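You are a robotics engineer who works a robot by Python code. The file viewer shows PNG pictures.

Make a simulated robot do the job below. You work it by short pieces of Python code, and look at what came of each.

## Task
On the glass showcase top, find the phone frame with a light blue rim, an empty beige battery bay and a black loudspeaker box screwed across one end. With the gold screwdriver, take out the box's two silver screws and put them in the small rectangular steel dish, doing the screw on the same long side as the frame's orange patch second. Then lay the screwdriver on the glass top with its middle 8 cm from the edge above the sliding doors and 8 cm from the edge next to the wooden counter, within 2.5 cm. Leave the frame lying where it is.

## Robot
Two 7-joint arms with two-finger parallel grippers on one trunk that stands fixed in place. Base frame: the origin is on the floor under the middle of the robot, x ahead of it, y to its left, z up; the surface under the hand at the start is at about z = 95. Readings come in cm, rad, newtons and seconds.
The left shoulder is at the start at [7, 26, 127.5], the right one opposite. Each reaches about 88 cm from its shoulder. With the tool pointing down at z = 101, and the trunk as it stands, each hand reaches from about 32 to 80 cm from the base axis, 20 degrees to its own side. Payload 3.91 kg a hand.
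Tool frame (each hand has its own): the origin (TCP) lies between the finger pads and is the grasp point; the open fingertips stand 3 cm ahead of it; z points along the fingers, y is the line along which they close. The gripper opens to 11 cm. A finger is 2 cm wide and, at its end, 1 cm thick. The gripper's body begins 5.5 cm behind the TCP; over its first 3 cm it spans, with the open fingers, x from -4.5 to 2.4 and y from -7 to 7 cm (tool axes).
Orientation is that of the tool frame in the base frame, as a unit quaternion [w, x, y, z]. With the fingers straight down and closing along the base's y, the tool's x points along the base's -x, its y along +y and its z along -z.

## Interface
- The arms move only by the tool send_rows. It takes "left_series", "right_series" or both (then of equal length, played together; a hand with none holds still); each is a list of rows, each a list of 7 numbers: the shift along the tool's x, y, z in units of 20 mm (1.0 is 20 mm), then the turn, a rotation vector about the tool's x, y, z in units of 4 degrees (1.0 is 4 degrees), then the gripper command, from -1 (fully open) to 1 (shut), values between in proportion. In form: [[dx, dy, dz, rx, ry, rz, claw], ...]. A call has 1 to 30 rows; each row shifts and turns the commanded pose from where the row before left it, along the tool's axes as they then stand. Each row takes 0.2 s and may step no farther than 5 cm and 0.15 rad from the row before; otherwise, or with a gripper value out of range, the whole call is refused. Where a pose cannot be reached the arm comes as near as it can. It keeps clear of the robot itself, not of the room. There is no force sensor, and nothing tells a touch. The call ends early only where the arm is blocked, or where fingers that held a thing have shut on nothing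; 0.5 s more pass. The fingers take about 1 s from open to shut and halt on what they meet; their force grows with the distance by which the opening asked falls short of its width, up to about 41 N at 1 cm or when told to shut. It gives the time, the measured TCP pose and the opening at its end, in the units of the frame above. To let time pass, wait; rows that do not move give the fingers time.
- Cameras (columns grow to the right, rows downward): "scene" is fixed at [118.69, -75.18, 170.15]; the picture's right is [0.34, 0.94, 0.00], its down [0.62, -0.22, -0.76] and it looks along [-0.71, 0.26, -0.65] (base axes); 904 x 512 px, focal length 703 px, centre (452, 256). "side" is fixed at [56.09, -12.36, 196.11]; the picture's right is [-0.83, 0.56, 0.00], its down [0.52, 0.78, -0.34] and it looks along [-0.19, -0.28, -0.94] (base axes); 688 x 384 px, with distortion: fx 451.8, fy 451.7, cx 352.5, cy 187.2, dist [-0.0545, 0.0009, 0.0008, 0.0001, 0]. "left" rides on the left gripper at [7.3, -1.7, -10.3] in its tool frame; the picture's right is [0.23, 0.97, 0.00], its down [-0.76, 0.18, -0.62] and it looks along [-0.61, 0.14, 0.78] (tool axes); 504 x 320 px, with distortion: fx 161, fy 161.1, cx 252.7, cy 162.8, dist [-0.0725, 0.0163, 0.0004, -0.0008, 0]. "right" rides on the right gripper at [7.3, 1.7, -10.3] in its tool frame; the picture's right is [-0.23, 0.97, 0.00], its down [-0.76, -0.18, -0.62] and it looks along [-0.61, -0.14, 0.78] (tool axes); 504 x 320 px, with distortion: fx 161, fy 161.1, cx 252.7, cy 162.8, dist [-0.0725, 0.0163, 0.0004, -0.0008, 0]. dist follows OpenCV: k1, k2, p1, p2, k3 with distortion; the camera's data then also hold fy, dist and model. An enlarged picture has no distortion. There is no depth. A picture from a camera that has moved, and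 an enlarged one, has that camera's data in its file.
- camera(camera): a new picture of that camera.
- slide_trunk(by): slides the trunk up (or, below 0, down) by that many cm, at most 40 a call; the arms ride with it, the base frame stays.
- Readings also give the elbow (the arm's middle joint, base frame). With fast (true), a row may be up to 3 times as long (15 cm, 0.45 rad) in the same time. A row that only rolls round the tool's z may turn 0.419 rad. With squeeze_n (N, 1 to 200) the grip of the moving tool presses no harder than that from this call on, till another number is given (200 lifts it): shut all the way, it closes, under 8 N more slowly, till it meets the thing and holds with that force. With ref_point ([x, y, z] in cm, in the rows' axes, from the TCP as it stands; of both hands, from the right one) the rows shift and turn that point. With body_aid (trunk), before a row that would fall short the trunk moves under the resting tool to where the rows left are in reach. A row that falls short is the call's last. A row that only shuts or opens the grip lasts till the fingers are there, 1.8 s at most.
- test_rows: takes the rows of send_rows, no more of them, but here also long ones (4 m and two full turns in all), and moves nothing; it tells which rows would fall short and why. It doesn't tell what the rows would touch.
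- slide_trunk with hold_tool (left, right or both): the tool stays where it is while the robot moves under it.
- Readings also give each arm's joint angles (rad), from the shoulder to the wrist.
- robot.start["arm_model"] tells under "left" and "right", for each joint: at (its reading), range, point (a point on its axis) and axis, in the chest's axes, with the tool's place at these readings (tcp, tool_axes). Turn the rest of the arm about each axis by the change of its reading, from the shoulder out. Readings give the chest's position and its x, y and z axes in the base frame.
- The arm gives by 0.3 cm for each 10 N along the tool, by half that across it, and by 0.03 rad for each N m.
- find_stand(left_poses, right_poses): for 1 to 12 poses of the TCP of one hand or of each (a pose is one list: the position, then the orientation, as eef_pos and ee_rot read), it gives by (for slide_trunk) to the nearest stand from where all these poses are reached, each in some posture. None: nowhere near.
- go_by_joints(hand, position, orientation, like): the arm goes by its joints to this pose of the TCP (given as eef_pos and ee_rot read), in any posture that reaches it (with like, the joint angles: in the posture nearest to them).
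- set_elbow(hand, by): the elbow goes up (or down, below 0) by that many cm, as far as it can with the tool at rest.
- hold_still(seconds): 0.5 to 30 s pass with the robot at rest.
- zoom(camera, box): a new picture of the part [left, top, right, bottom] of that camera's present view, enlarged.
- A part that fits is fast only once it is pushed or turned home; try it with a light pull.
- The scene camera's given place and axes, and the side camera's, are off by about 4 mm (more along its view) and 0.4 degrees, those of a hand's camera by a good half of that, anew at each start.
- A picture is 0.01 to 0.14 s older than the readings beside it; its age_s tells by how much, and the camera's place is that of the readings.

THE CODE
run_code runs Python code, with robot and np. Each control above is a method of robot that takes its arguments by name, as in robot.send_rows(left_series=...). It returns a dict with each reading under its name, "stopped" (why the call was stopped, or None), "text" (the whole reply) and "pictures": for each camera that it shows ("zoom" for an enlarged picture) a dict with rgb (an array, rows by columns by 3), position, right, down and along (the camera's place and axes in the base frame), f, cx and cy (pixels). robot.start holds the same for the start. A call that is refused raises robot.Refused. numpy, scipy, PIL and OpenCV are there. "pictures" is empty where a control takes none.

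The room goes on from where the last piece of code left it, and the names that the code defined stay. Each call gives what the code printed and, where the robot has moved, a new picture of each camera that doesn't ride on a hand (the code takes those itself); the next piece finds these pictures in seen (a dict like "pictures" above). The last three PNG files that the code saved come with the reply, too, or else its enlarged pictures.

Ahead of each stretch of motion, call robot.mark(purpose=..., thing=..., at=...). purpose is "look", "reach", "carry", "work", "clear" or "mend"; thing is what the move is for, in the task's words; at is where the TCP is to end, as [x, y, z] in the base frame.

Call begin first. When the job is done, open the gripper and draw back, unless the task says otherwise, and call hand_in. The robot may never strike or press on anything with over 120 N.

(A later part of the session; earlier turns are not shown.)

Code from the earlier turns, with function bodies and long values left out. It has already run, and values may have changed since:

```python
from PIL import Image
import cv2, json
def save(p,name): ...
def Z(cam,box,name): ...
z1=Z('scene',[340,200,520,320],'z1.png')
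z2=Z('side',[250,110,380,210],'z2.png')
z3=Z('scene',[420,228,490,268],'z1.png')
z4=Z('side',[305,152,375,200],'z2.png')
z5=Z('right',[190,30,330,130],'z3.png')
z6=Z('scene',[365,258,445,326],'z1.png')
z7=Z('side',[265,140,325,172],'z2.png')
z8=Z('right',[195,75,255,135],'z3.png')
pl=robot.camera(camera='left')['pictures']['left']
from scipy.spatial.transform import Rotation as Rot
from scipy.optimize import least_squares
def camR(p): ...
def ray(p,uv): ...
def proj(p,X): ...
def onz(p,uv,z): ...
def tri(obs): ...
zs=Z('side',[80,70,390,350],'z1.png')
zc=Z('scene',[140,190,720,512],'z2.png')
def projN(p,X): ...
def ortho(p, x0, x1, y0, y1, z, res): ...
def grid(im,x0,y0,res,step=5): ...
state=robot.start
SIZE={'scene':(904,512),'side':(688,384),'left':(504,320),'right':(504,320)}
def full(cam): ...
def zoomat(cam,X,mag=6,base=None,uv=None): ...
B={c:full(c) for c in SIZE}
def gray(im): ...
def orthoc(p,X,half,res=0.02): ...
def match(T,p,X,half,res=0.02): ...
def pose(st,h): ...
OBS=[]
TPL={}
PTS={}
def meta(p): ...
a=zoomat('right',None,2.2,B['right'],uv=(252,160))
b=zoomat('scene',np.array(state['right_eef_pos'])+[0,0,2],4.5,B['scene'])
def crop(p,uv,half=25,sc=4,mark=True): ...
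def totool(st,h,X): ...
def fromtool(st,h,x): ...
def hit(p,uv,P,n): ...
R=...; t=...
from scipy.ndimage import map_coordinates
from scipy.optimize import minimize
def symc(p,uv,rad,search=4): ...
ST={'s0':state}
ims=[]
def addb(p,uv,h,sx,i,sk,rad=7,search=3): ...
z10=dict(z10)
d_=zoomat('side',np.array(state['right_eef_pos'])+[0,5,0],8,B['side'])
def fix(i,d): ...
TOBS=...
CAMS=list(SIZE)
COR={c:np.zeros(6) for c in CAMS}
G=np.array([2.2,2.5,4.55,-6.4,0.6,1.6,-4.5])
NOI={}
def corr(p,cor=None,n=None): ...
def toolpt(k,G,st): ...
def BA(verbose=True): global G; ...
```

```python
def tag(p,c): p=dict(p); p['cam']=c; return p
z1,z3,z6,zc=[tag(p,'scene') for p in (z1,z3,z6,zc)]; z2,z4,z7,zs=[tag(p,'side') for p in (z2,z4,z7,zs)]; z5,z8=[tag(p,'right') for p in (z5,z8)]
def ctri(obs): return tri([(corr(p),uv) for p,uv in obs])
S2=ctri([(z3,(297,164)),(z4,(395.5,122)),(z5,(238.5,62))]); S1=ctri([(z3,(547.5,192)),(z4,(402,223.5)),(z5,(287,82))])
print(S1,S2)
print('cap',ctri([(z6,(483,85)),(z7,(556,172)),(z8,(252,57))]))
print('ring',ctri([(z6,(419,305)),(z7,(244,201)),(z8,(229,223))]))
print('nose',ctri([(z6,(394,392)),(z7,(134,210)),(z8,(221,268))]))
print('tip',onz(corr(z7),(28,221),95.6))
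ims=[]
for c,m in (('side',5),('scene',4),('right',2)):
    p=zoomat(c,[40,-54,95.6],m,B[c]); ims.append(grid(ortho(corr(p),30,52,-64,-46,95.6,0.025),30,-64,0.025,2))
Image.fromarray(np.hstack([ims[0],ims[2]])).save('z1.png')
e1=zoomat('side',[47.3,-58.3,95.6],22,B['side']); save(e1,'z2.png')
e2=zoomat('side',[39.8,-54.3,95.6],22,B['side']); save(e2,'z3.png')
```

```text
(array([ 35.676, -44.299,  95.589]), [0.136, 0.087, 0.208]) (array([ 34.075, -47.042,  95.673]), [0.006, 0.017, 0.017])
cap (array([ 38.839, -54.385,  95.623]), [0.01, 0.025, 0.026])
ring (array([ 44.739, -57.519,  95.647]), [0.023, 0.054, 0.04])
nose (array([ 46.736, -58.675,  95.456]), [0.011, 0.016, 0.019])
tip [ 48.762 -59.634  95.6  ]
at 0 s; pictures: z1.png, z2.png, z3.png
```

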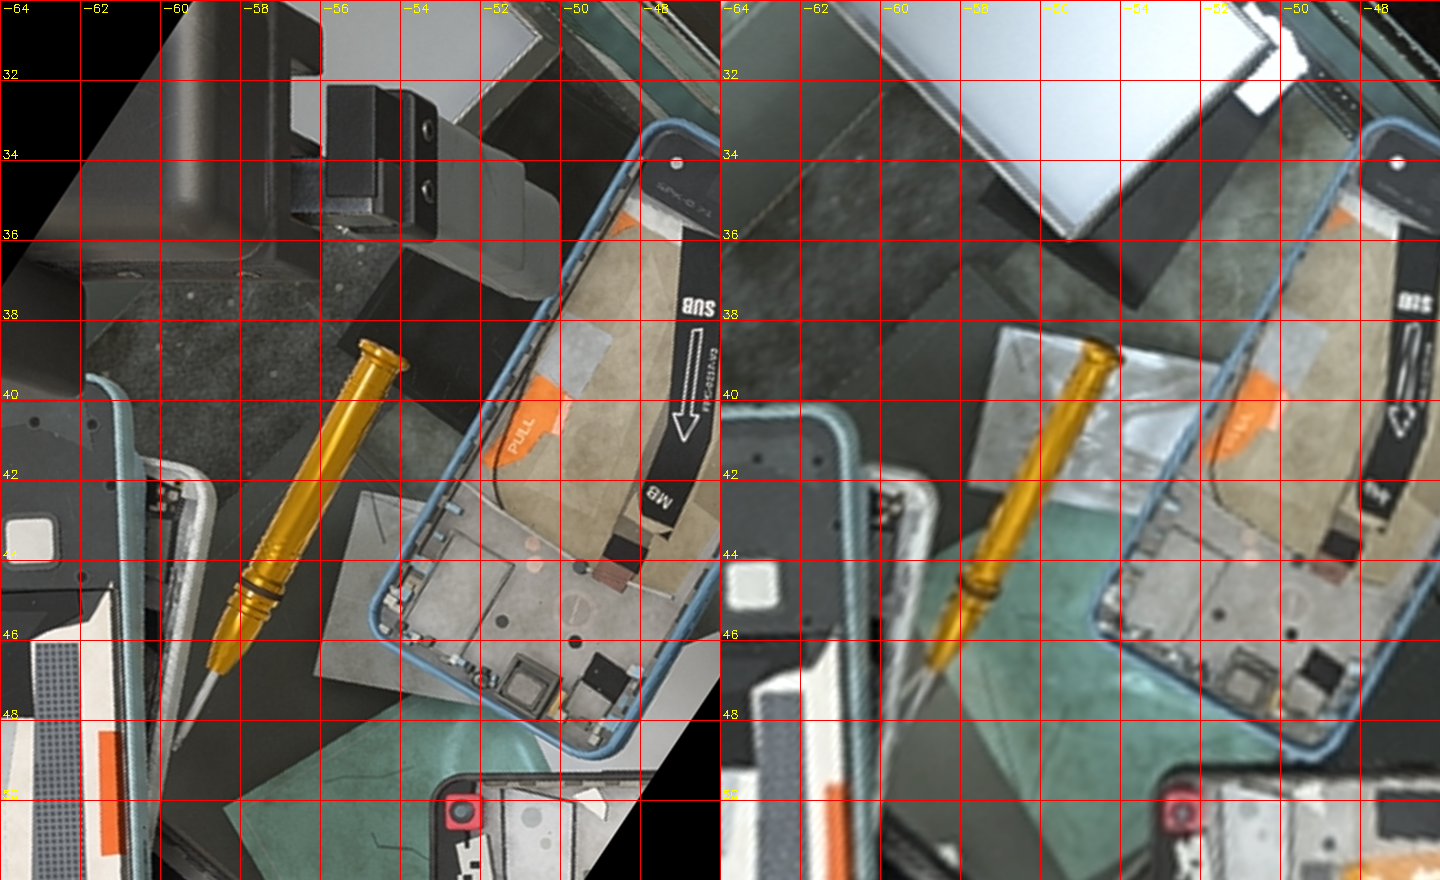

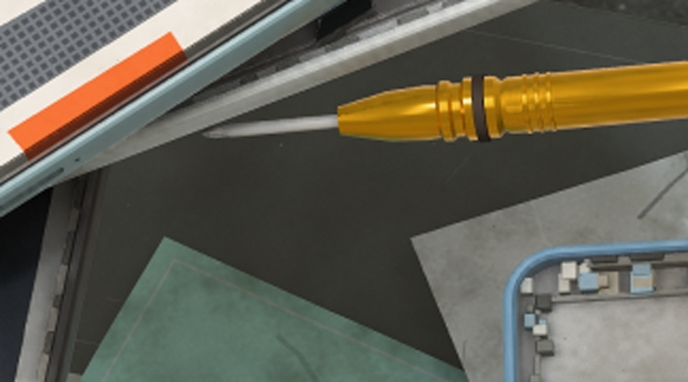

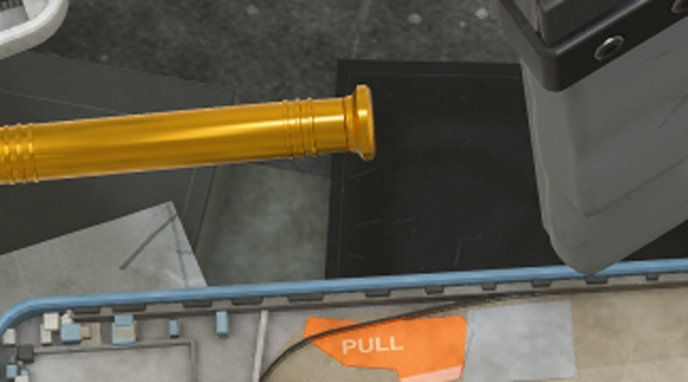

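```python
from scipy.spatial.transform import Slerp, RotationSpline
from scipy.interpolate import CubicSpline, PchipInterpolator
AM=robot.start['arm_model']
def fk(h,q,st=None,allp=False):
    st=st or state; m=AM[h]; R=np.eye(3); t=np.zeros(3); pts=[]
    for i in range(7):
        a=np.array(m['axis'][i]);a=a/np.linalg.norm(a); p=np.array(m['point'][i]); pts.append(R@p+t)
        Ri=Rot.from_rotvec(a*(q[i]-m['at'][i])).as_matrix(); t=R@(p-Ri@p)+t; R=R@Ri
    C=np.array(st['chest axes']).T; c=np.array(st['chest position'])
    P=C@(R@np.array(m['tcp'])+t)+c; Rt=C@R@np.array(m['tool_axes']).T
    return (P,Rt,[C@p+c for p in pts]) if allp else (P,Rt)
def ik(h,P,R,q0,w=0.05):
    lo,hi=np.array(AM[h]['range']).T; q0=np.clip(q0,lo+1e-3,hi-1e-3)
    def f(q):
        p,r=fk(h,q); return np.concatenate([p-P,30*Rot.from_matrix(r.T@R).as_rotvec(),w*(q-q0)])
    s=least_squares(f,q0,bounds=(lo,hi)); return s.x,np.linalg.norm(s.fun[:6])
def Rz(d): return Rot.from_euler('z',d,degrees=True).as_matrix()
RD=np.diag([-1.,1,-1])
def down(yaw): return Rz(yaw)@RD
def hv(d): return np.array([np.cos(np.radians(d)),np.sin(np.radians(d)),0])
def Rxz(x,z):
    z=np.array(z,float);z/=np.linalg.norm(z);x=np.array(x,float);x=x-z*(x@z);x/=np.linalg.norm(x);return np.array([x,np.cross(z,x),z]).T
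def quat(R): q=Rot.from_matrix(R).as_quat(); return [float(q[3]),float(q[0]),float(q[1]),float(q[2])]
def gw(w): return float(np.clip(1-2*w/11,-1,1))
UP=np.array([0,0,1.])
CMD={h:[*pose(state,h),-1.0] for h in('left','right')}
for h in CMD: CMD[h][1]=RD.copy()
def path(start,wps,ease=True):
    """wps: list of (pos,R,grip,nrows); smooth path through them"""
    T=np.concatenate([[0],np.cumsum([w[3] for w in wps])]); P=np.array([start[0]]+[w[0] for w in wps],float); Rs=[start[1]]+[w[1] for w in wps]; g=[start[2]]+[w[2] for w in wps]
    ang=np.concatenate([[0],np.cumsum([Rot.from_matrix(Rs[i].T@Rs[i+1]).magnitude()+1e-9 for i in range(len(wps))])])
    def I(y):
        y=np.asarray(y)
        if not ease: return np.array([[np.interp(t,T,c) for c in y.reshape(len(T),-1).T] for t in range(1,T[-1]+1)]).reshape((-1,)+y.shape[1:])
        return PchipInterpolator(np.concatenate([[-1],T,[T[-1]+1]]),np.concatenate([y[:1],y,y[-1:]]))(np.arange(1,T[-1]+1))
    sl=Slerp(ang,Rot.from_matrix(Rs)); A=np.clip(I(ang),0,ang[-1])
    return [(p,sl(a).as_matrix(),float(np.interp(t,T,g))) for p,a,t in zip(I(P),A,range(1,T[-1]+1))]
def rows(start,seq):
    p,R=start[0],start[1]; out=[]
    for P,Q,g in seq:
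        out.append([*(R.T@(P-p)/2),*(np.degrees(Rot.from_matrix(R.T@Q).as_rotvec())/4),g]); p,R=P,Q
    return [[float(v) for v in r] for r in out]
def kw(left,right):
    n=max(len(left or []),len(right or [])); k={}
    for h,s in(('left',left),('right',right)):
        if s: k[h+'_series']=rows(CMD[h],s+[s[-1]]*(n-len(s)))
    return k
def test(left=None,right=None):
    k=kw(left,right)
    for h,r in k.items():
        r=np.array(r); print(h,len(r),'max step',np.linalg.norm(r[:,:3],axis=1).max()*2,np.radians(np.linalg.norm(r[:,3:6],axis=1).max()*4))
    print(robot.test_rows(**k)['text'])
def report(hs=('left','right')):
    print('t',state['time'],'stopped',state['stopped'],'chest z',state['chest position'][2])
    for h in hs:
        t,R=pose(state,h); print(h,t,'err',t-CMD[h][0],'rot err',np.degrees(Rot.from_matrix(R@CMD[h][1].T).as_rotvec()),'w',state[h+'_grip_width'],'q',state[h+'_joint angles'],'elbow',state[h+'_elbow'])
LOG=[]
def go(left=None,right=None,quiet=False,**o):
    global state
    r=robot.send_rows(**kw(left,right),**o); state=r
    for h,s in(('left',left),('right',right)):
        if s: CMD[h]=[np.array(s[-1][0]),s[-1][1],s[-1][2]]
    LOG.append(({k:v for k,v in r.items() if k!='pictures'},{h:list(CMD[h]) for h in CMD}))
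    if r['stopped']: print(r['text'])
    if not quiet: report([h for h,s in(('left',left),('right',right)) if s])
    return r
CAP=np.array([38.70,-54.33,95.6]); U0=hv(-27.8)
qr=np.array(state['right_joint angles']); ql=np.array(state['left_joint angles'])
q,e=ik('right',CAP+U0*1+UP*2.55,down(-27.8),qr);print('pick',q,e)
for hd,C in ((10,[39,-42,111]),(20,[39,-43,111]),(30,[39,-44,111])):
    C=np.array(C,float); u=hv(hd); a_=hv(hd-90); g=C+u*5.5
    q1,e=ik('right',C+u+UP*2.55,down(hd),q);print(hd,'R',q1,e)
    qq=ql
    for P,R,_ in path(CMD['left'],[(g-a_*2.2,Rxz(-u,a_),0,8)]): qq,e=ik('left',P,R,qq)
    print('  L1',qq,e,fk('left',qq,allp=True)[2][3])
    for P,R,_ in path((g-a_*2.2,Rxz(-u,a_),0),[(g-a_*2.2,Rxz(UP,a_),0,8)]): qq,e=ik('left',P,R,qq)
    print('  L2',qq,e,fk('left',qq,allp=True)[2][3])
```

```text
pick [-0.757  1.983  0.274  1.883 -0.986  0.13   2.619] 0.0001026243649253404
10 R [-0.479  2.25   0.446  2.198 -1.095  0.392  2.433] 5.058562133539412e-05
  L1 [ 1.511 -0.401 -2.148  1.262  0.494 -0.301 -3.002] 1.5432553434766567 [ 40.684   8.896 123.896]
  L2 [ 1.128 -0.333 -1.617  1.247  0.117 -0.168 -2.005] 6.125227616565433e-06 [ 38.362  10.778 112.578]
20 R [-0.465  2.239  0.425  2.185 -1.103  0.394  2.227] 6.48398977378669e-05
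  L1 [ 1.535 -0.401 -2.11   1.376  0.429 -0.553 -3.002] 2.9094136691933823 [ 40.742   8.838 124.804]
  L2 [ 0.995 -0.363 -1.541  1.314  0.177 -0.394 -2.205] 6.463258972151422e-06 [ 35.838   9.748 109.03 ]
30 R [-0.449  2.228  0.402  2.172 -1.109  0.395  2.022] 8.885674067169545e-05
  L1 [ 1.533 -0.401 -2.039  1.464  0.332 -0.778 -3.002] 4.672819299701692 [ 40.704   8.741 124.947]
  L2 [ 0.978 -0.401 -1.631  1.351  0.386 -0.598 -2.279] 0.7385841976256671 [ 34.806   8.439 108.657]
at 0 s; pictures: none, as the robot has not moved
```

```python
def ikm(h,P,R,q0):
    lo,hi=np.array(AM[h]['range']).T; q0=np.clip(q0,lo+1e-2,hi-1e-2)
    def f(q):
        p,r=fk(h,q); m=np.minimum(q-lo,hi-q); return np.concatenate([p-P,30*Rot.from_matrix(r.T@R).as_rotvec(),0.02*(q-q0),0.6*np.maximum(0,0.35-m)])
    s=least_squares(f,q0,bounds=(lo,hi),max_nfev=40); return s.x,round(np.linalg.norm(s.fun[:6]),2),round(np.minimum(s.x-lo,hi-s.x).min(),2)
for hd in (-10,0,15):
  for g in ([45,-40,112],[50,-36,114],[52,-34,120]):
    for pit in (0,20):
        g=np.array(g,float); u=hv(hd); a_=hv(hd-90); a1=a_*np.cos(np.radians(pit))-UP*np.sin(np.radians(pit))
        q1,e1_,m1=ikm('left',g-a1*2.2,Rxz(-u,a1),np.array([1.8,-.3,-2.2,1.3,0,0,-2.9]))
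        q2,e2_,m2=ikm('left',g-a_*2.2,Rxz(UP,a_),q1+[0,0,0,0,0,0,1.5])
        print(hd,g,pit,q1.round(2),e1_,m1,'|',q2.round(2),e2_,m2)
```

```text
-10 [ 45. -40. 112.] 0 [ 1.42 -0.4  -2.07  0.96  0.49  0.32 -3.  ] 0.13 0.0 | [ 1.23 -0.35 -1.6   1.   -0.03  0.39 -1.91] 0.0 0.06
-10 [ 45. -40. 112.] 20 [ 1.62 -0.4  -1.95  1.06  0.03  0.31 -3.  ] 0.19 0.0 | [ 1.23 -0.35 -1.59  1.   -0.04  0.39 -1.91] 0.0 0.06
-10 [ 50. -36. 114.] 0 [ 1.51 -0.37 -2.24  0.87  0.69  0.37 -2.77] 0.0 0.03 | [ 1.31 -0.26 -1.61  0.98 -0.01  0.5  -1.83] 0.0 0.14
-10 [ 50. -36. 114.] 20 [ 1.74 -0.37 -2.21  0.99  0.34  0.41 -2.74] 0.0 0.03 | [ 1.31 -0.26 -1.6   0.98 -0.01  0.5  -1.83] 0.0 0.14
-10 [ 52. -34. 120.] 0 [ 1.62 -0.3  -2.17  0.95  0.66  0.39 -2.72] 0.0 0.11 | [ 1.43 -0.21 -1.6   1.04  0.01  0.5  -1.7 ] 0.0 0.19
-10 [ 52. -34. 120.] 20 [ 1.82 -0.31 -2.12  1.01  0.29  0.5  -2.71] 0.0 0.09 | [ 1.43 -0.21 -1.6   1.04  0.    0.5  -1.71] 0.0 0.19
0 [ 45. -40. 112.] 0 [ 1.5  -0.4  -2.16  1.13  0.54 -0.03 -2.97] 0.01 0.0 | [ 1.19 -0.31 -1.58  1.18  0.01  0.09 -1.95] 0.0 0.1
0 [ 45. -40. 112.] 20 [ 1.69 -0.4  -2.01  1.2   0.07  0.03 -2.86] 0.01 0.0 | [ 1.19 -0.31 -1.58  1.18  0.01  0.09 -1.95] 0.0 0.1
0 [ 50. -36. 114.] 0 [ 1.59 -0.34 -2.27  1.1   0.65  0.03 -2.83] 0.0 0.06 | [ 1.28 -0.21 -1.6   1.17  0.02  0.18 -1.85] 0.0 0.19
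0 [ 50. -36. 114.] 20 [ 1.78 -0.33 -2.15  1.19  0.22  0.13 -2.74] 0.0 0.07 | [ 1.27 -0.21 -1.59  1.17  0.02  0.18 -1.86] 0.0 0.19
0 [ 52. -34. 120.] 0 [ 1.72 -0.27 -2.23  1.17  0.63  0.05 -2.75] 0.0 0.13 | [ 1.42 -0.16 -1.6   1.23  0.03  0.18 -1.71] 0.0 0.24
0 [ 52. -34. 120.] 20 [ 1.87 -0.26 -2.07  1.2   0.17  0.22 -2.71] 0.0 0.14 | [ 1.42 -0.16 -1.59  1.23  0.02  0.18 -1.72] 0.0 0.24
15 [ 45. -40. 112.] 0 [ 1.54 -0.4  -2.15  1.33  0.49 -0.44 -3.  ] 0.98 0.0 | [ 1.11 -0.31 -1.59  1.33  0.14 -0.3  -2.05] 0.0 0.09
15 [ 45. -40. 112.] 20 [ 1.66 -0.4  -1.89  1.35 -0.11 -0.36 -2.82] 0.01 0.0 | [ 1.11 -0.31 -1.59  1.33  0.14 -0.3  -2.05] 0.0 0.09
15 [ 50. -36. 114.] 0 [ 1.66 -0.36 -2.28  1.31  0.6  -0.41 -2.86] 0.0 0.04 | [ 1.25 -0.21 -1.64  1.35  0.15 -0.24 -1.89] 0.0 0.2
15 [ 50. -36. 114.] 20 [ 1.77 -0.31 -2.    1.36 -0.01 -0.25 -2.73] 0.0 0.09 | [ 1.22 -0.2  -1.59  1.36  0.11 -0.23 -1.93] 0.0 0.2
15 [ 52. -34. 120.] 0 [ 1.8  -0.29 -2.23  1.39  0.54 -0.38 -2.77] 0.0 0.12 | [ 1.39 -0.15 -1.61  1.42  0.08 -0.25 -1.75] 0.0 0.25
15 [ 52. -34. 120.] 20 [ 1.86 -0.24 -1.91  1.39 -0.09 -0.17 -2.7 ] 0.0 0.17 | [ 1.38 -0.15 -1.59  1.42  0.07 -0.25 -1.76] 0.0 0.25
at 0 s; pictures: none, as the robot has not moved
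```

```python
for hd in (0,10):
  for g in ([48,-38,112],[50,-37,113]):
    for tl in (15,25,35):
        g=np.array(g,float); u=hv(hd)*np.cos(np.radians(tl))-UP*np.sin(np.radians(tl)); a_=hv(hd-90)
        q1,e1_,m1=ikm('left',g-a_*2.2,Rxz(-u,a_),np.array([1.6,-.3,-2.0,1.3,0,0,-2.9]))
        zr_=np.cross(-u,-a_); Rr=Rxz(-u,zr_)
        q2,e2_,m2=ikm('right',g-u*4.5-zr_*2.55,Rr,q)
        print(hd,g,tl,q1.round(2),e1_,m1,'|',q2.round(2),e2_,m2,zr_)
for nm,P in (('s1',S1[0]),('s2',S2[0]),('dish',np.array([31,-55.5,96]))):
    for hh in (7,10): print(nm,hh,ik('right',P+UP*hh,down(0),q))
```

```text
0 [ 48. -38. 112.] 15 [ 1.47 -0.34 -2.12  1.1   0.51  0.07 -2.74] 0.0 0.06 | [-0.72  2.48  0.61  1.88 -1.23  0.72  2.5 ] 0.0 0.09 [-0.259 -0.    -0.966]
0 [ 48. -38. 112.] 25 [ 1.4  -0.3  -1.96  1.12  0.37  0.12 -2.71] 0.0 0.1 | [-0.83  2.57  0.65  1.67 -1.44  0.88  2.27] 0.02 0.0 [-0.423 -0.    -0.906]
0 [ 48. -38. 112.] 35 [ 1.32 -0.28 -1.8   1.14  0.22  0.15 -2.68] 0.0 0.12 | [-0.87  2.57  0.62  1.66 -1.47  0.95  2.22] 3.77 0.0 [-0.574 -0.    -0.819]
0 [ 50. -37. 113.] 15 [ 1.48 -0.32 -2.09  1.07  0.5   0.12 -2.73] 0.0 0.09 | [-0.74  2.53  0.63  1.79 -1.24  0.77  2.46] 0.01 0.03 [-0.259 -0.    -0.966]
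0 [ 50. -37. 113.] 25 [ 1.41 -0.28 -1.93  1.09  0.35  0.17 -2.7 ] 0.0 0.12 | [-0.85  2.57  0.71  1.63 -1.47  0.87  2.27] 1.39 0.0 [-0.423 -0.    -0.906]
0 [ 50. -37. 113.] 35 [ 1.34 -0.26 -1.77  1.11  0.19  0.2  -2.68] 0.0 0.14 | [-0.87  2.57  0.66  1.64 -1.47  0.95  2.24] 5.33 0.0 [-0.574 -0.    -0.819]
10 [ 48. -38. 112.] 15 [ 1.51 -0.35 -2.15  1.24  0.52 -0.24 -2.76] 0.0 0.05 | [-0.71  2.5   0.6   1.88 -1.24  0.7   2.32] 0.0 0.07 [-0.255 -0.045 -0.966]
10 [ 48. -38. 112.] 25 [ 1.42 -0.31 -2.    1.25  0.41 -0.19 -2.72] 0.0 0.1 | [-0.84  2.57  0.67  1.71 -1.47  0.81  2.13] 0.53 0.0 [-0.416 -0.073 -0.906]
10 [ 48. -38. 112.] 35 [ 1.33 -0.27 -1.84  1.26  0.29 -0.15 -2.69] 0.0 0.13 | [-0.85  2.57  0.63  1.72 -1.47  0.87  2.11] 4.73 0.0 [-0.565 -0.1   -0.819]
10 [ 50. -37. 113.] 15 [ 1.52 -0.32 -2.13  1.22  0.5  -0.19 -2.74] 0.0 0.08 | [-0.73  2.55  0.61  1.79 -1.25  0.75  2.28] 0.01 0.01 [-0.255 -0.045 -0.966]
10 [ 50. -37. 113.] 25 [ 1.44 -0.28 -1.97  1.23  0.38 -0.14 -2.71] 0.0 0.13 | [-0.84  2.57  0.7   1.68 -1.47  0.81  2.13] 2.12 0.0 [-0.416 -0.073 -0.906]
10 [ 50. -37. 113.] 35 [ 1.34 -0.25 -1.81  1.25  0.26 -0.1  -2.68] 0.0 0.16 | [-0.86  2.57  0.66  1.69 -1.47  0.87  2.12] 6.31 0.0 [-0.565 -0.1   -0.819]
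s1 7 (array([-0.655,  2.081,  0.334,  2.291, -1.025,  0.06 ,  2.558]), np.float64(5.0205911321154266e-05))
s1 10 (array([-0.552,  2.087,  0.333,  2.307, -1.076,  0.142,  2.569]), np.float64(5.730896392625125e-05))
s2 7 (array([-0.533,  1.98 ,  0.249,  2.281, -1.103,  0.065,  2.456]), np.float64(8.020954035032615e-05))
s2 10 (array([-0.425,  1.993,  0.243,  2.296, -1.158,  0.147,  2.467]), np.float64(0.00010018150394101897))
dish 7 (array([-0.146,  2.05 , -0.352,  2.143, -0.899,  0.146,  2.143]), np.float64(0.00027735719829523564))
dish 10 (array([-0.065,  2.09 , -0.353,  2.154, -0.943,  0.216,  2.147]), np.float64(0.0002699057812821628))
at 0 s; pictures: none, as the robot has not moved
```

```python
GP=CAP+U0*2.0; GP[2]=98.2
seq=path(CMD['right'],[(GP+UP*3.5,down(-27.8),gw(2.5),10)])
test(right=seq)
robot.mark(purpose='reach',thing='gold screwdriver',at=GP.tolist())
go(right=seq)
def snapfeat(h,sk,keys=None,thr=0.85):
    ST[sk]=state; B[h]=full(h); W,H=SIZE[h]; out=[]
    for k in keys or TPL:
        T,hh=TPL[k]; uv=proj(corr(B[h]),PTS[k])
        if 8<uv[0]<W-8 and 8<uv[1]<H-8 and (PTS[k]-B[h]['position'])@B[h]['along']>3:
            dist=np.linalg.norm(PTS[k]-B[h]['position'])
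            p=zoomat(h,PTS[k],min(6,dist/4),B[h]); uv,s,Xm=match(T,corr(p),PTS[k],hh+0.5)
            out.append((k,round(s,2),(Xm-PTS[k])[:2].round(2).tolist()))
            if s>thr: OBS.append((k,meta(p),uv,sk))
    print(out)
snapfeat('right','s1'); r=BA()
t,R=pose(state,'right'); print(totool(state,'right',B['right']['position']),R.T@camR(B['right']))
a=zoomat('right',GP-UP*1.5,3,B['right']); save(a,'z1.png')
b=zoomat('scene',GP,7,B['scene']); save(b,'z2.png')
```

```text
right_series 10 max step 2.7705550502463874 0.07180982674405476
every row is in reach
t 2.5 stopped None chest z 127.55
right [ 40.43 -55.33 101.5 ] err [-0.039 -0.067 -0.2  ] rot err [ 0.111 -0.028  0.144] w 2.46 q [-0.66, 2.021, 0.243, 1.866, -1.028, 0.209, 2.611] elbow [19.98, -59.81, 139.36]
[('sub', 0.99, [0.0, 0.1]), ('pull', 0.98, [-0.01, 0.12]), ('mb', 0.98, [-0.01, 0.1]), ('dot1', 1.0, [-0.02, 0.13]), ('qr1', 0.94, [-0.04, 0.13]), ('chip1', 0.95, [-0.05, 0.13]), ('end1', 0.96, [-0.05, 0.12]), ('qr2', 0.16, [-0.5, -0.5]), ('qr3', 0.04, [0.21, 0.26]), ('q4', 0.21, [0.32, -0.28]), ('or5', -0.12, [-0.5, 0.5]), ('pink', 0.37, [-0.04, 0.48]), ('camA', 0.32, [0.06, -0.39]), ('qrA', 0.18, [0.27, 0.06]), ('cam5', 0.26, [-0.48, 0.02])]
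rms obs 0.29167850652520805 tool 0.5393066771156615
scene [-0.105  0.138 -0.618] [-0.156 -0.287  0.181]
side [ 0.259  0.012 -0.264] [-0.353  0.111 -0.049]
left [-0.082 -0.093 -0.179] [0.052 0.027 0.211]
right [-0.145 -0.087 -0.02 ] [-0.037 -0.156  0.065]
G [ 2.332  2.513  4.582 -6.353  0.552  1.626 -4.798]
cam5 [ 72.472 -55.032  95.481] [0.055 0.048 0.144]
camA [ 43.899 -61.979  98.016] [0.049 0.042 0.143]
chip1 [ 54.215 -42.67   95.383] [0.045 0.036 0.141]
dot1 [ 46.024 -49.638  95.343] [0.046 0.036 0.143]
end1 [ 50.988 -37.871  95.579] [0.043 0.036 0.14 ]
mb [ 42.509 -47.513  95.392] [0.045 0.035 0.144]
or5 [ 64.004 -68.512  95.284] [0.06  0.048 0.144]
pink [ 54.967 -57.76   95.375] [0.05  0.041 0.142]
pull [ 40.809 -51.003  95.366] [0.046 0.037 0.146]
q4 [ 72.601 -58.828  95.608] [0.059 0.048 0.144]
qr1 [ 52.349 -47.667  95.478] [0.046 0.035 0.141]
qr2 [ 58.747 -51.219  95.377] [0.048 0.039 0.141]
qr3 [ 66.921 -45.889  95.506] [0.051 0.043 0.141]
qrA [ 55.931 -60.611  97.983] [0.049 0.041 0.141]
sub [ 37.662 -46.526  95.379] [0.045 0.037 0.148]
[  7.299   1.809 -10.293] [[-0.228 -0.762 -0.606]
 [ 0.974 -0.178 -0.142]
 [ 0.001 -0.623  0.783]]
at 3 s; pictures: scene, side, z1.png, z2.png
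```

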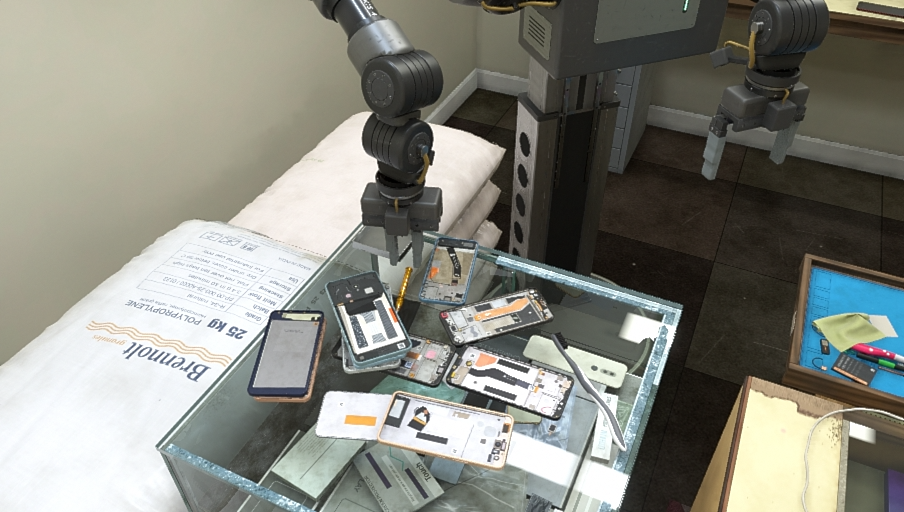

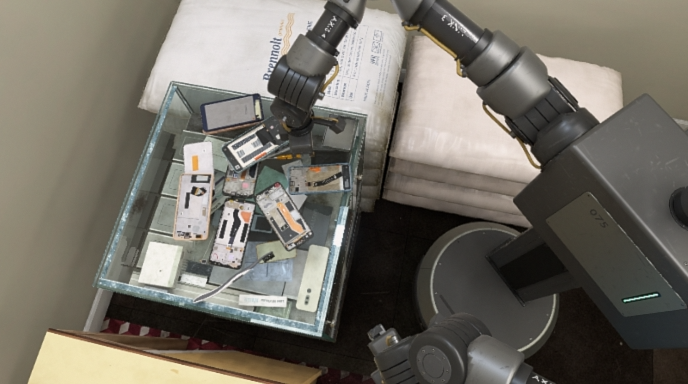

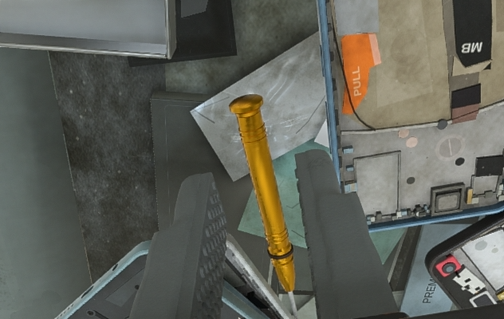

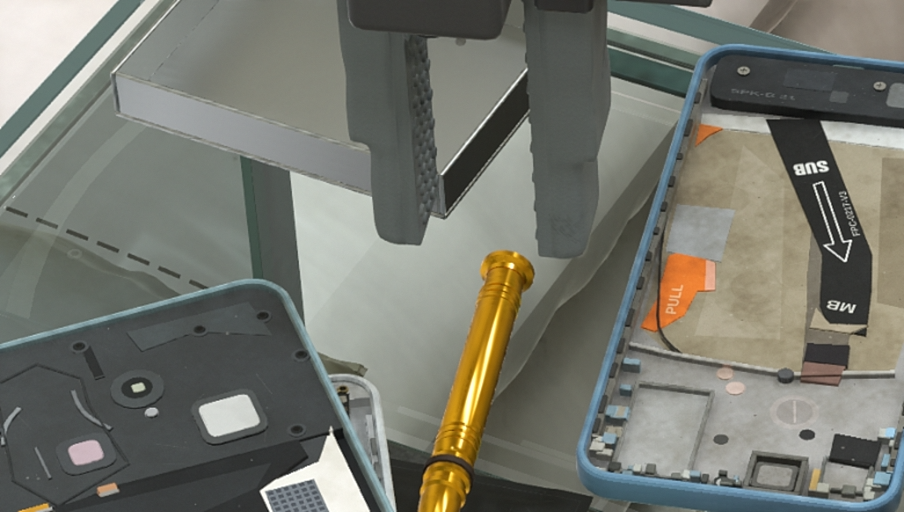

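```python
t,R=pose(state,'right')
ca=corr(a,None,NOI['s1','right'])
print('cam in CMD',CMD['right'][1].T@(B['right']['position']-CMD['right'][0]), NOI)
for xx in (0.7,0.85,1.0):
    print(xx,[totool(state,'right',hit(corr(b),uv,t+R@[-xx,0,0],R[:,0])) for uv in((541,256.5),(421,245))],[totool(state,'right',hit(ca,uv,t+R@[xx,0,0],R[:,0])) for uv in((298,153),(212,173))])
print('dish corner bottom',tri([(corr(b),(443,218)),(ca,(168,57))]), 'top',tri([(corr(b),(441,175)),(ca,(166,43))]))
print('cap',tri([(corr(z6),(483,85)),(corr(z7),(556,172)),(ca,(246,105))]))
print('ring',tri([(corr(z6),(419,305)),(corr(z7),(244,201)),(ca,(280.5,253))]))
print(robot.start['text'][:200]); print(fk('right',state['right_joint angles'])[0],CMD['right'][0])
dsd=zoomat('side',[31,-55,96],8,B['side']); save(dsd,'z1.png')
c_=zoomat('right',[47.5,-59,95.6],6,B['right']); save(c_,'z2.png')
```

```text
cam in CMD [  7.301   1.693 -10.1  ] {('s0', 'left'): array([-0.018, -0.001,  0.017, -0.   ,  0.   , -0.001]), ('s0', 'right'): array([ 0.024,  0.028, -0.031,  0.   ,  0.   ,  0.001]), ('s1', 'right'): array([-0.005, -0.027,  0.011, -0.001, -0.   , -0.001])}
0.7 [array([-0.7  ,  1.499,  3.059]), array([-0.7  , -1.189,  3.03 ])] [array([0.7  , 1.607, 3.593]), array([ 0.7  , -1.27 ,  3.496])]
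0.85 [array([-0.85 ,  1.533,  2.921]), array([-0.85 , -1.151,  2.893])] [array([0.85 , 1.608, 3.282]), array([ 0.85 , -1.204,  3.188])]
1.0 [array([-1.   ,  1.566,  2.783]), array([-1.   , -1.112,  2.755])] [array([1.   , 1.609, 2.972]), array([ 1.   , -1.139,  2.88 ])]
dish corner bottom (array([ 36.109, -55.232,  95.209]), [0.152, 0.152]) top (array([ 35.642, -54.91 ,  95.998]), [0.032, 0.032])
cap (array([ 38.879, -54.323,  95.648]), [0.004, 0.035, 0.036])
ring (array([ 44.743, -57.466,  95.649]), [0.009, 0.066, 0.06])
time: 0.0
left_eef_pos: [51.29, -5.52, 114.41]
left_ee_rot: [0.001, -0.001, 1.0, 0.001]
left_grip_width: 10.99
left_joint angles: [2.21, -0.227, -2.149, 1.419, -0.918, 0.717, -3.009]
left_elbow: [37.0
[ 40.413 -55.276 101.575] [ 40.469 -55.263 101.7  ]
at 3 s; pictures: z1.png, z2.png
```

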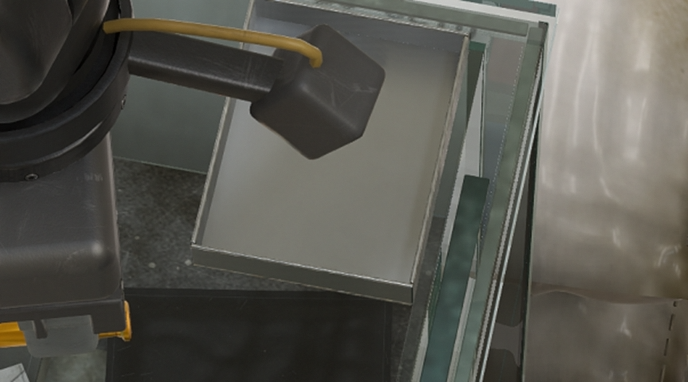

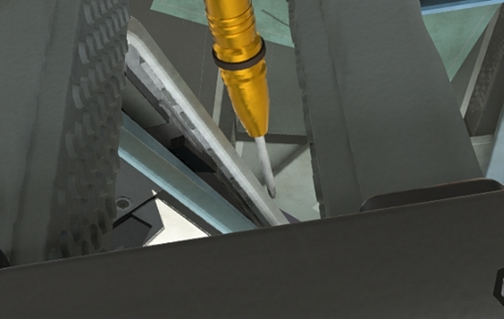

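```python
GP[2]=98.42
seq=path(CMD['right'],[(GP,down(-28.1),gw(2.3),5)])+[(GP,down(-28.1),gw(2.3)),(GP,down(-28.1),1.0)]
go(right=seq)
B['right']=full('right')
print('cam in CMD',CMD['right'][1].T@(B['right']['position']-CMD['right'][0]))
a=zoomat('right',GP-UP*1.5,3,B['right']); save(a,'z1.png')
b=zoomat('scene',GP-UP*2,7,B['scene']); save(b,'z2.png')
```

```text
t 4.6 stopped None chest z 127.55
right [ 40.48 -55.27  98.21] err [ 0.011 -0.007 -0.21 ] rot err [0.278 0.167 0.083] w 0.78 q [-0.771, 2.018, 0.258, 1.843, -0.951, 0.166, 2.618] elbow [21.4, -59.79, 137.5]
cam in CMD [  7.201   1.747 -10.14 ]
at 5 s; pictures: scene, side, z1.png, z2.png
```

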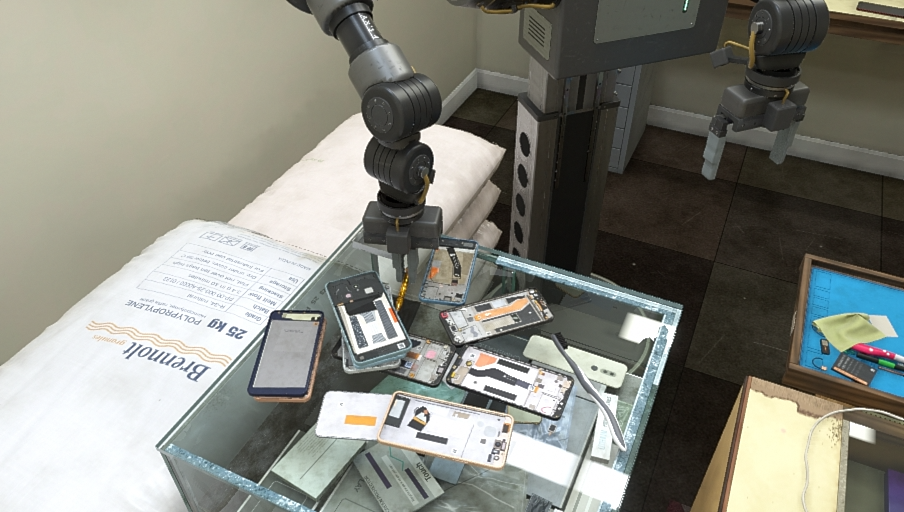

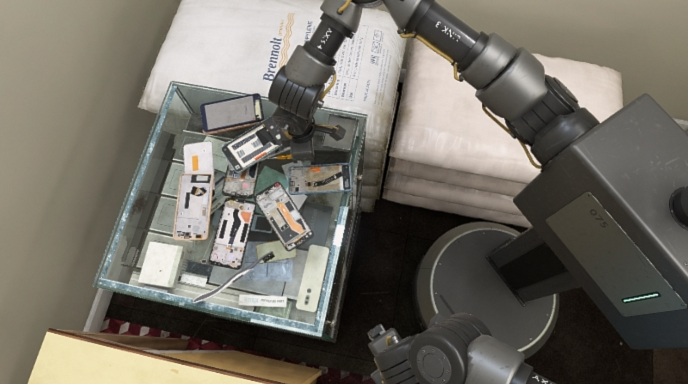

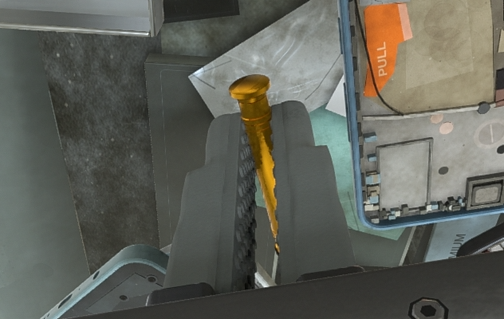

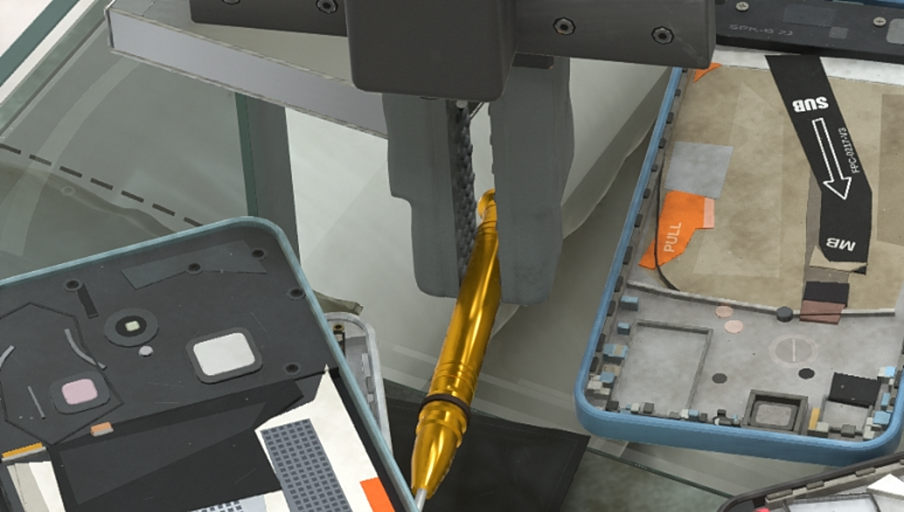

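```python
gH=np.array([49.5,-38.5,112.]); tl=10; u=hv(0)*np.cos(np.radians(tl))-UP*np.sin(np.radians(tl)); aH=hv(-90)
zr_=np.cross(u,aH); Rr=Rxz(-u,zr_); Pr=gH-u*3.5-zr_*2.8; Rl=Rxz(-u,aH)
sr=path(CMD['right'],[(GP+[-0.15,0.35,0.25],down(-22),1,3),(GP+[0,1.0,4.5],down(-16),1,4),(Pr,Rr,1,11)])
sl=path(CMD['left'],[(gH-aH*6.0,Rl,gw(3.0),20)])
print(zr_,Pr); test(left=sl,right=sr)
```

```text
[-0.174 -0.    -0.985] [ 46.539 -38.5   115.365]
left_series 20 max step 2.0292010646526637 0.1179848411197743
right_series 20 max step 2.646582247661164 0.044516572063649965
every row is in reach
at 5 s; pictures: scene, side
```

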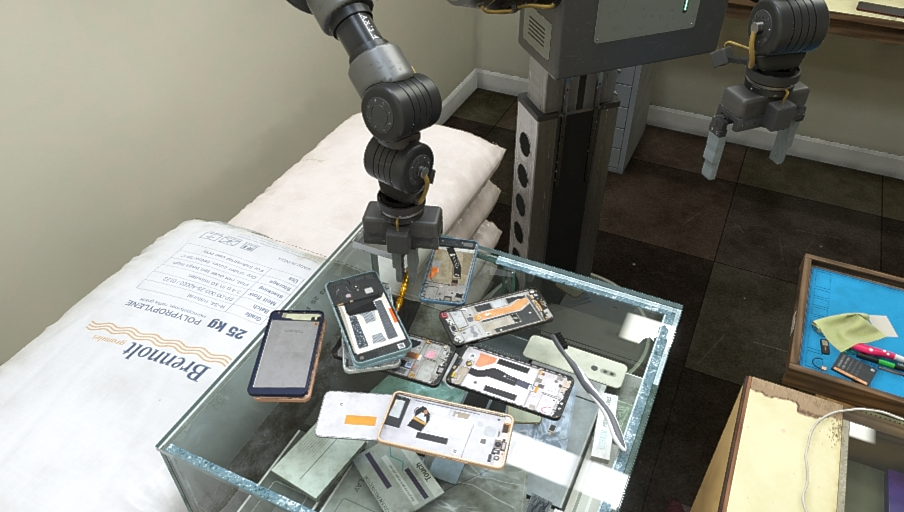

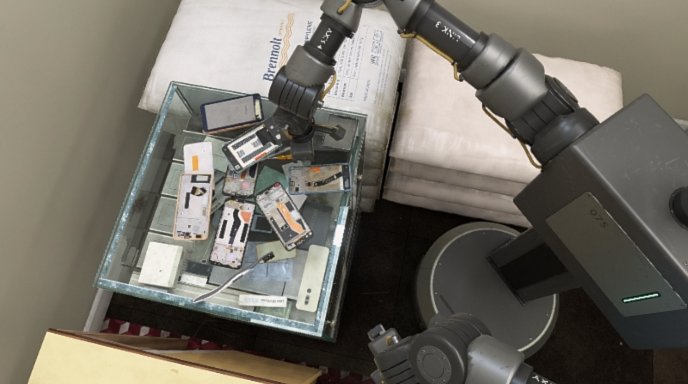

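```python
B['scene']=full('scene');B['side']=full('side')
print('counter',ctri([(B['scene'],(748,377)),(B['side'],(322,372))]))
k1=zoomat('scene',[59,-24,95],5,B['scene']); k2=zoomat('side',[60,-24,95],6,B['side']); k3=zoomat('left',[60,-21,95],4,B['left'])
save(k1,'z1.png');save(k2,'z2.png');save(k3,'z3.png')
k4=zoomat('scene',[28,-55,95],6,B['scene']); k5=zoomat('side',[28,-55,95],6,B['side']); k6=zoomat('side',[88,-49,95],6,B['side']); k7=zoomat('scene',[78,-37,95],5,B['scene'])
```

```text
counter (array([66.428, -9.948, 83.387]), [2.331, 2.331])
at 5 s; pictures: z1.png, z2.png, z3.png
```

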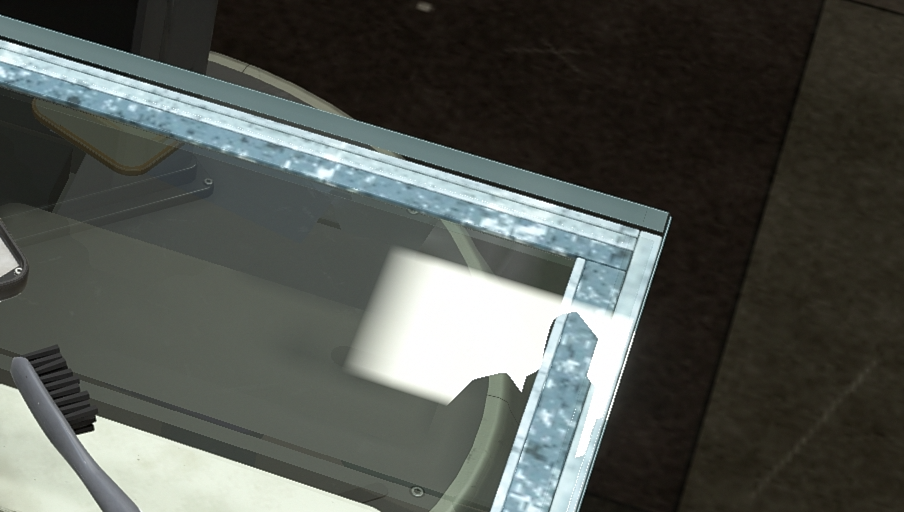

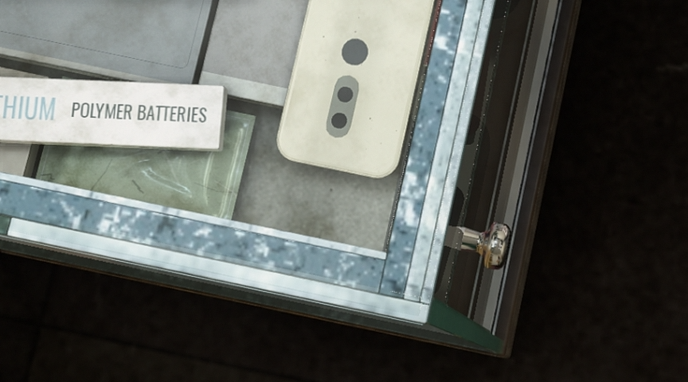

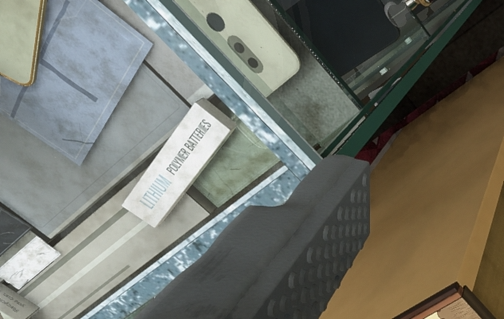

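```python
cn=ctri([(B['scene'],(748,377)),(k3,(459,283))]); print('counter',cn)
print('glass corner',onz(corr(k1),(670,213),95.05),onz(corr(k2),(429,320),95.05),onz(corr(z1),(195,56),95.05))
def camoff(h):
    B[h]=full(h); return CMD[h][1].T@(B[h]['position']-CMD[h][0])
if cn[0][2]<102:
    robot.mark(purpose='carry',thing='gold screwdriver',at=Pr.tolist())
    go(left=sl,right=sr)
    print(camoff('left'),camoff('right'))
    a=zoomat('left',gH,2.5,B['left']); save(a,'z1.png')
    b=zoomat('scene',gH,5,B['scene']); save(b,'z2.png')
    c_=zoomat('side',gH,5,B['side']); save(c_,'z3.png')
```

```text
counter (array([ 70.329, -11.458,  87.276]), [0.144, 0.144])
glass corner [ 60.187 -17.747  95.05 ] [ 59.883 -17.67   95.05 ] [ 21.78  -56.316  95.05 ]
t 9.0 stopped None chest z 127.52
left [ 49.53 -32.58 111.99] err [ 0.03 -0.08 -0.01] rot err [ 0.102 -0.022  0.235] w 3.05 q [1.424, -0.22, -1.974, 1.196, 0.393, 0.124, -2.969] elbow [42.53, 14.92, 120.9]
right [ 46.66 -38.54 115.3 ] err [ 0.121 -0.04  -0.065] rot err [ 0.    -0.244  0.   ] w 0.78 q [-0.717, 2.47, 0.609, 1.85, -1.18, 0.654, 2.499] elbow [29.16, -48.31, 149.08]
[  7.226  -1.762 -10.34 ] [  7.434   1.53  -10.26 ]
at 9 s; pictures: scene, side, z1.png, z2.png, z3.png
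```

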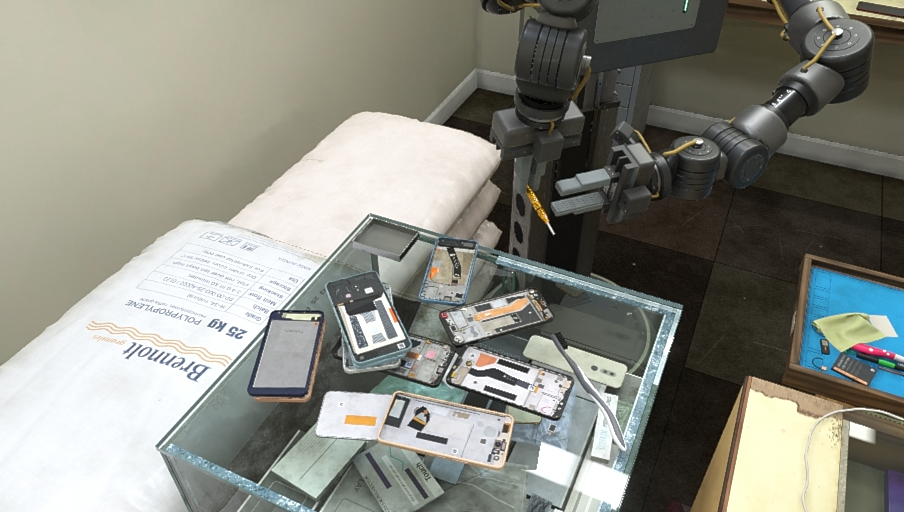

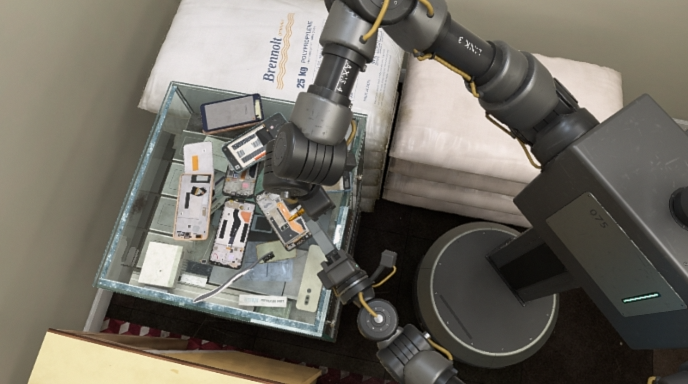

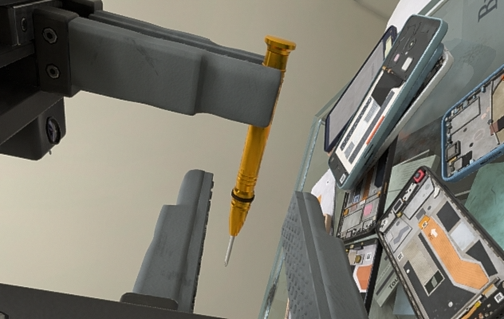

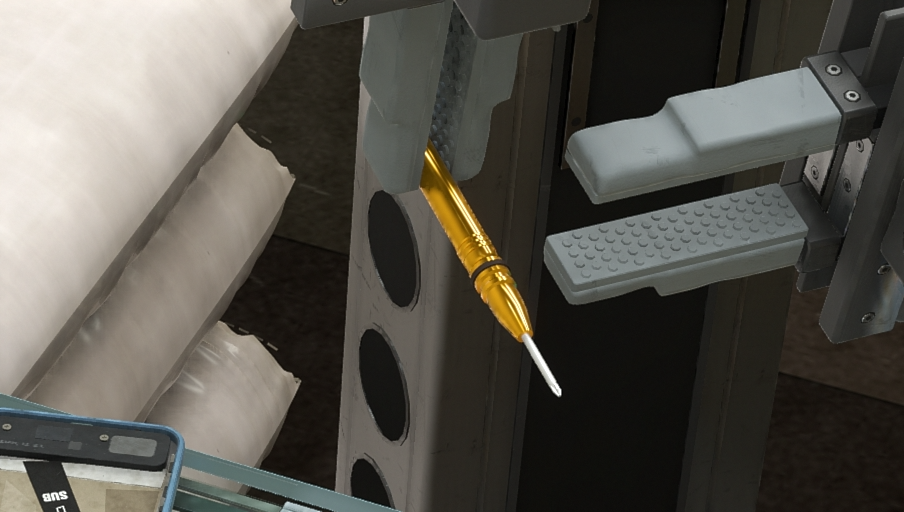

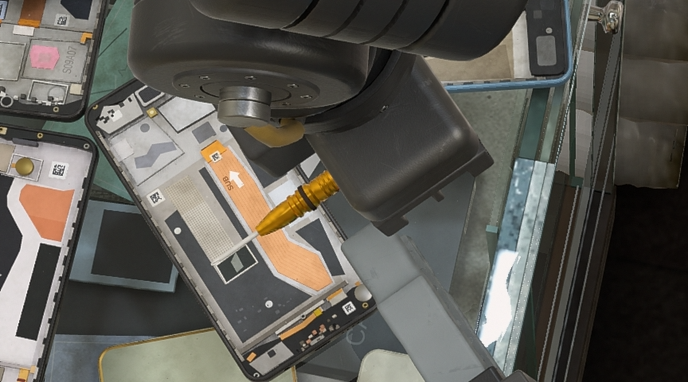

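```python
snapfeat('left','s2')
TOBS+=[(('fb','left',1,-1),meta(b),np.array((833.5,70.3)),'s2'),(('fb','left',-1,-1),meta(b),np.array((852.3,96)),'s2'),
 (('fb','right',1,1),meta(a),np.array((50.5,21.5)),'s2'),(('fb','right',-1,1),meta(a),np.array((53.5,71.5)),'s2')]
for k,obs in (('tip2',[(a,(226,266)),(b,(560.5,396.5)),(c_,(211,265.5))]),('nose2',[(a,(233.5,235.5)),(b,(525,336)),(c_,(258,232.5))])):
    PTS[k]=ctri(obs)[0]; print(k,ctri(obs))
    for p,uv in obs: OBS.append((k,meta(p),np.array(uv,float),'s2'))
r=BA(); print(r[2*len(OBS)+2*len(TOBS)-8:2*len(OBS)+2*len(TOBS)])
ca=corr(a,None,NOI['s2','left'])
def incmd(h,X): return CMD[h][1].T@(X-CMD[h][0])
capX=hit(ca,(280.5,44),np.array([0,PTS['nose2'][1],0]),np.array([0,1.,0]))
ringX=tri([(ca,(242,197)),(corr(b),(489,272)),(corr(c_),(308,197))])
print(ringX)
for X in (capX,ringX[0],PTS['nose2'],PTS['tip2']): print(X,incmd('left',X),incmd('right',X))
```

```text
[('sub', 0.95, [0.04, -0.29]), ('pull', 0.92, [0.08, -0.33]), ('mb', 0.94, [0.09, -0.28]), ('dot1', 0.97, [0.11, -0.31]), ('qr1', 0.83, [0.16, -0.25]), ('chip1', 0.95, [0.17, -0.22]), ('end1', 0.96, [0.15, -0.19]), ('qr2', 0.93, [0.22, -0.26]), ('qr3', 0.36, [0.52, -0.28]), ('q4', 0.63, [0.18, 0.16]), ('or5', 0.41, [0.5, 0.02]), ('pink', 0.79, [0.18, -0.3]), ('camA', 0.98, [0.12, -0.41]), ('qrA', 0.91, [0.22, -0.36]), ('cam5', 0.79, [0.48, -0.42])]
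tip2 (array([ 55.377, -38.441, 111.014]), [0.054, 0.059, 0.044])
nose2 (array([ 53.189, -38.426, 111.417]), [0.084, 0.057, 0.067])
rms obs 0.526174134102685 tool 2.3497808485980243
scene [-0.081  0.107 -0.749] [-0.122 -0.307  0.17 ]
side [ 0.25   0.036 -0.462] [-0.311  0.112 -0.06 ]
left [-0.071  0.005 -0.256] [0.132 0.027 0.191]
right [-0.144  0.008 -0.145] [-0.027 -0.191  0.033]
G [ 2.322  2.511  4.581 -6.498  0.563  1.663 -5.016]
cam5 [ 72.496 -55.042  95.608] [0.049 0.042 0.052]
camA [ 43.91  -61.999  98.156] [0.042 0.04  0.049]
chip1 [ 54.232 -42.679  95.516] [0.036 0.032 0.04 ]
dot1 [ 46.032 -49.654  95.485] [0.038 0.033 0.043]
end1 [ 51.005 -37.876  95.713] [0.035 0.031 0.039]
mb [ 42.516 -47.528  95.531] [0.037 0.032 0.043]
nose2 [ 53.15  -38.442 111.468] [0.032 0.03  0.038]
or5 [ 64.03  -68.529  95.415] [0.053 0.046 0.057]
pink [ 54.983 -57.776  95.508] [0.043 0.038 0.049]
pull [ 40.815 -51.022  95.512] [0.038 0.034 0.046]
q4 [ 72.629 -58.84   95.743] [0.053 0.044 0.058]
qr1 [ 52.363 -47.681  95.615] [0.038 0.032 0.042]
qr2 [ 58.768 -51.23   95.51 ] [0.04  0.036 0.046]
qr3 [ 66.937 -45.896  95.632] [0.043 0.037 0.046]
qrA [ 55.952 -60.628  98.119] [0.042 0.039 0.048]
sub [ 37.661 -46.54   95.519] [0.038 0.033 0.044]
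tip2 [ 55.369 -38.433 111.053] [0.032 0.03  0.038]
[-1.996  0.01  -1.853  1.495  0.028 15.331 -0.099 -1.597]
(array([ 50.841, -38.413, 111.937]), [0.158, 0.088, 0.075])
[ 44.383 -38.442 113.002] [ 5.213 -0.099  5.942] [1.713 0.058 2.701]
[ 50.841 -38.413 111.937] [-1.332 -0.171  5.913] [-4.832  0.087  2.629]
[ 53.15  -38.442 111.468] [-3.687 -0.11   5.942] [-7.187  0.058  2.69 ]
[ 55.369 -38.433 111.053] [-5.945 -0.087  5.933] [-9.445  0.067  2.713]
at 9 s; pictures: 155_zoom.png, 156_zoom.png, 157_zoom.png
```

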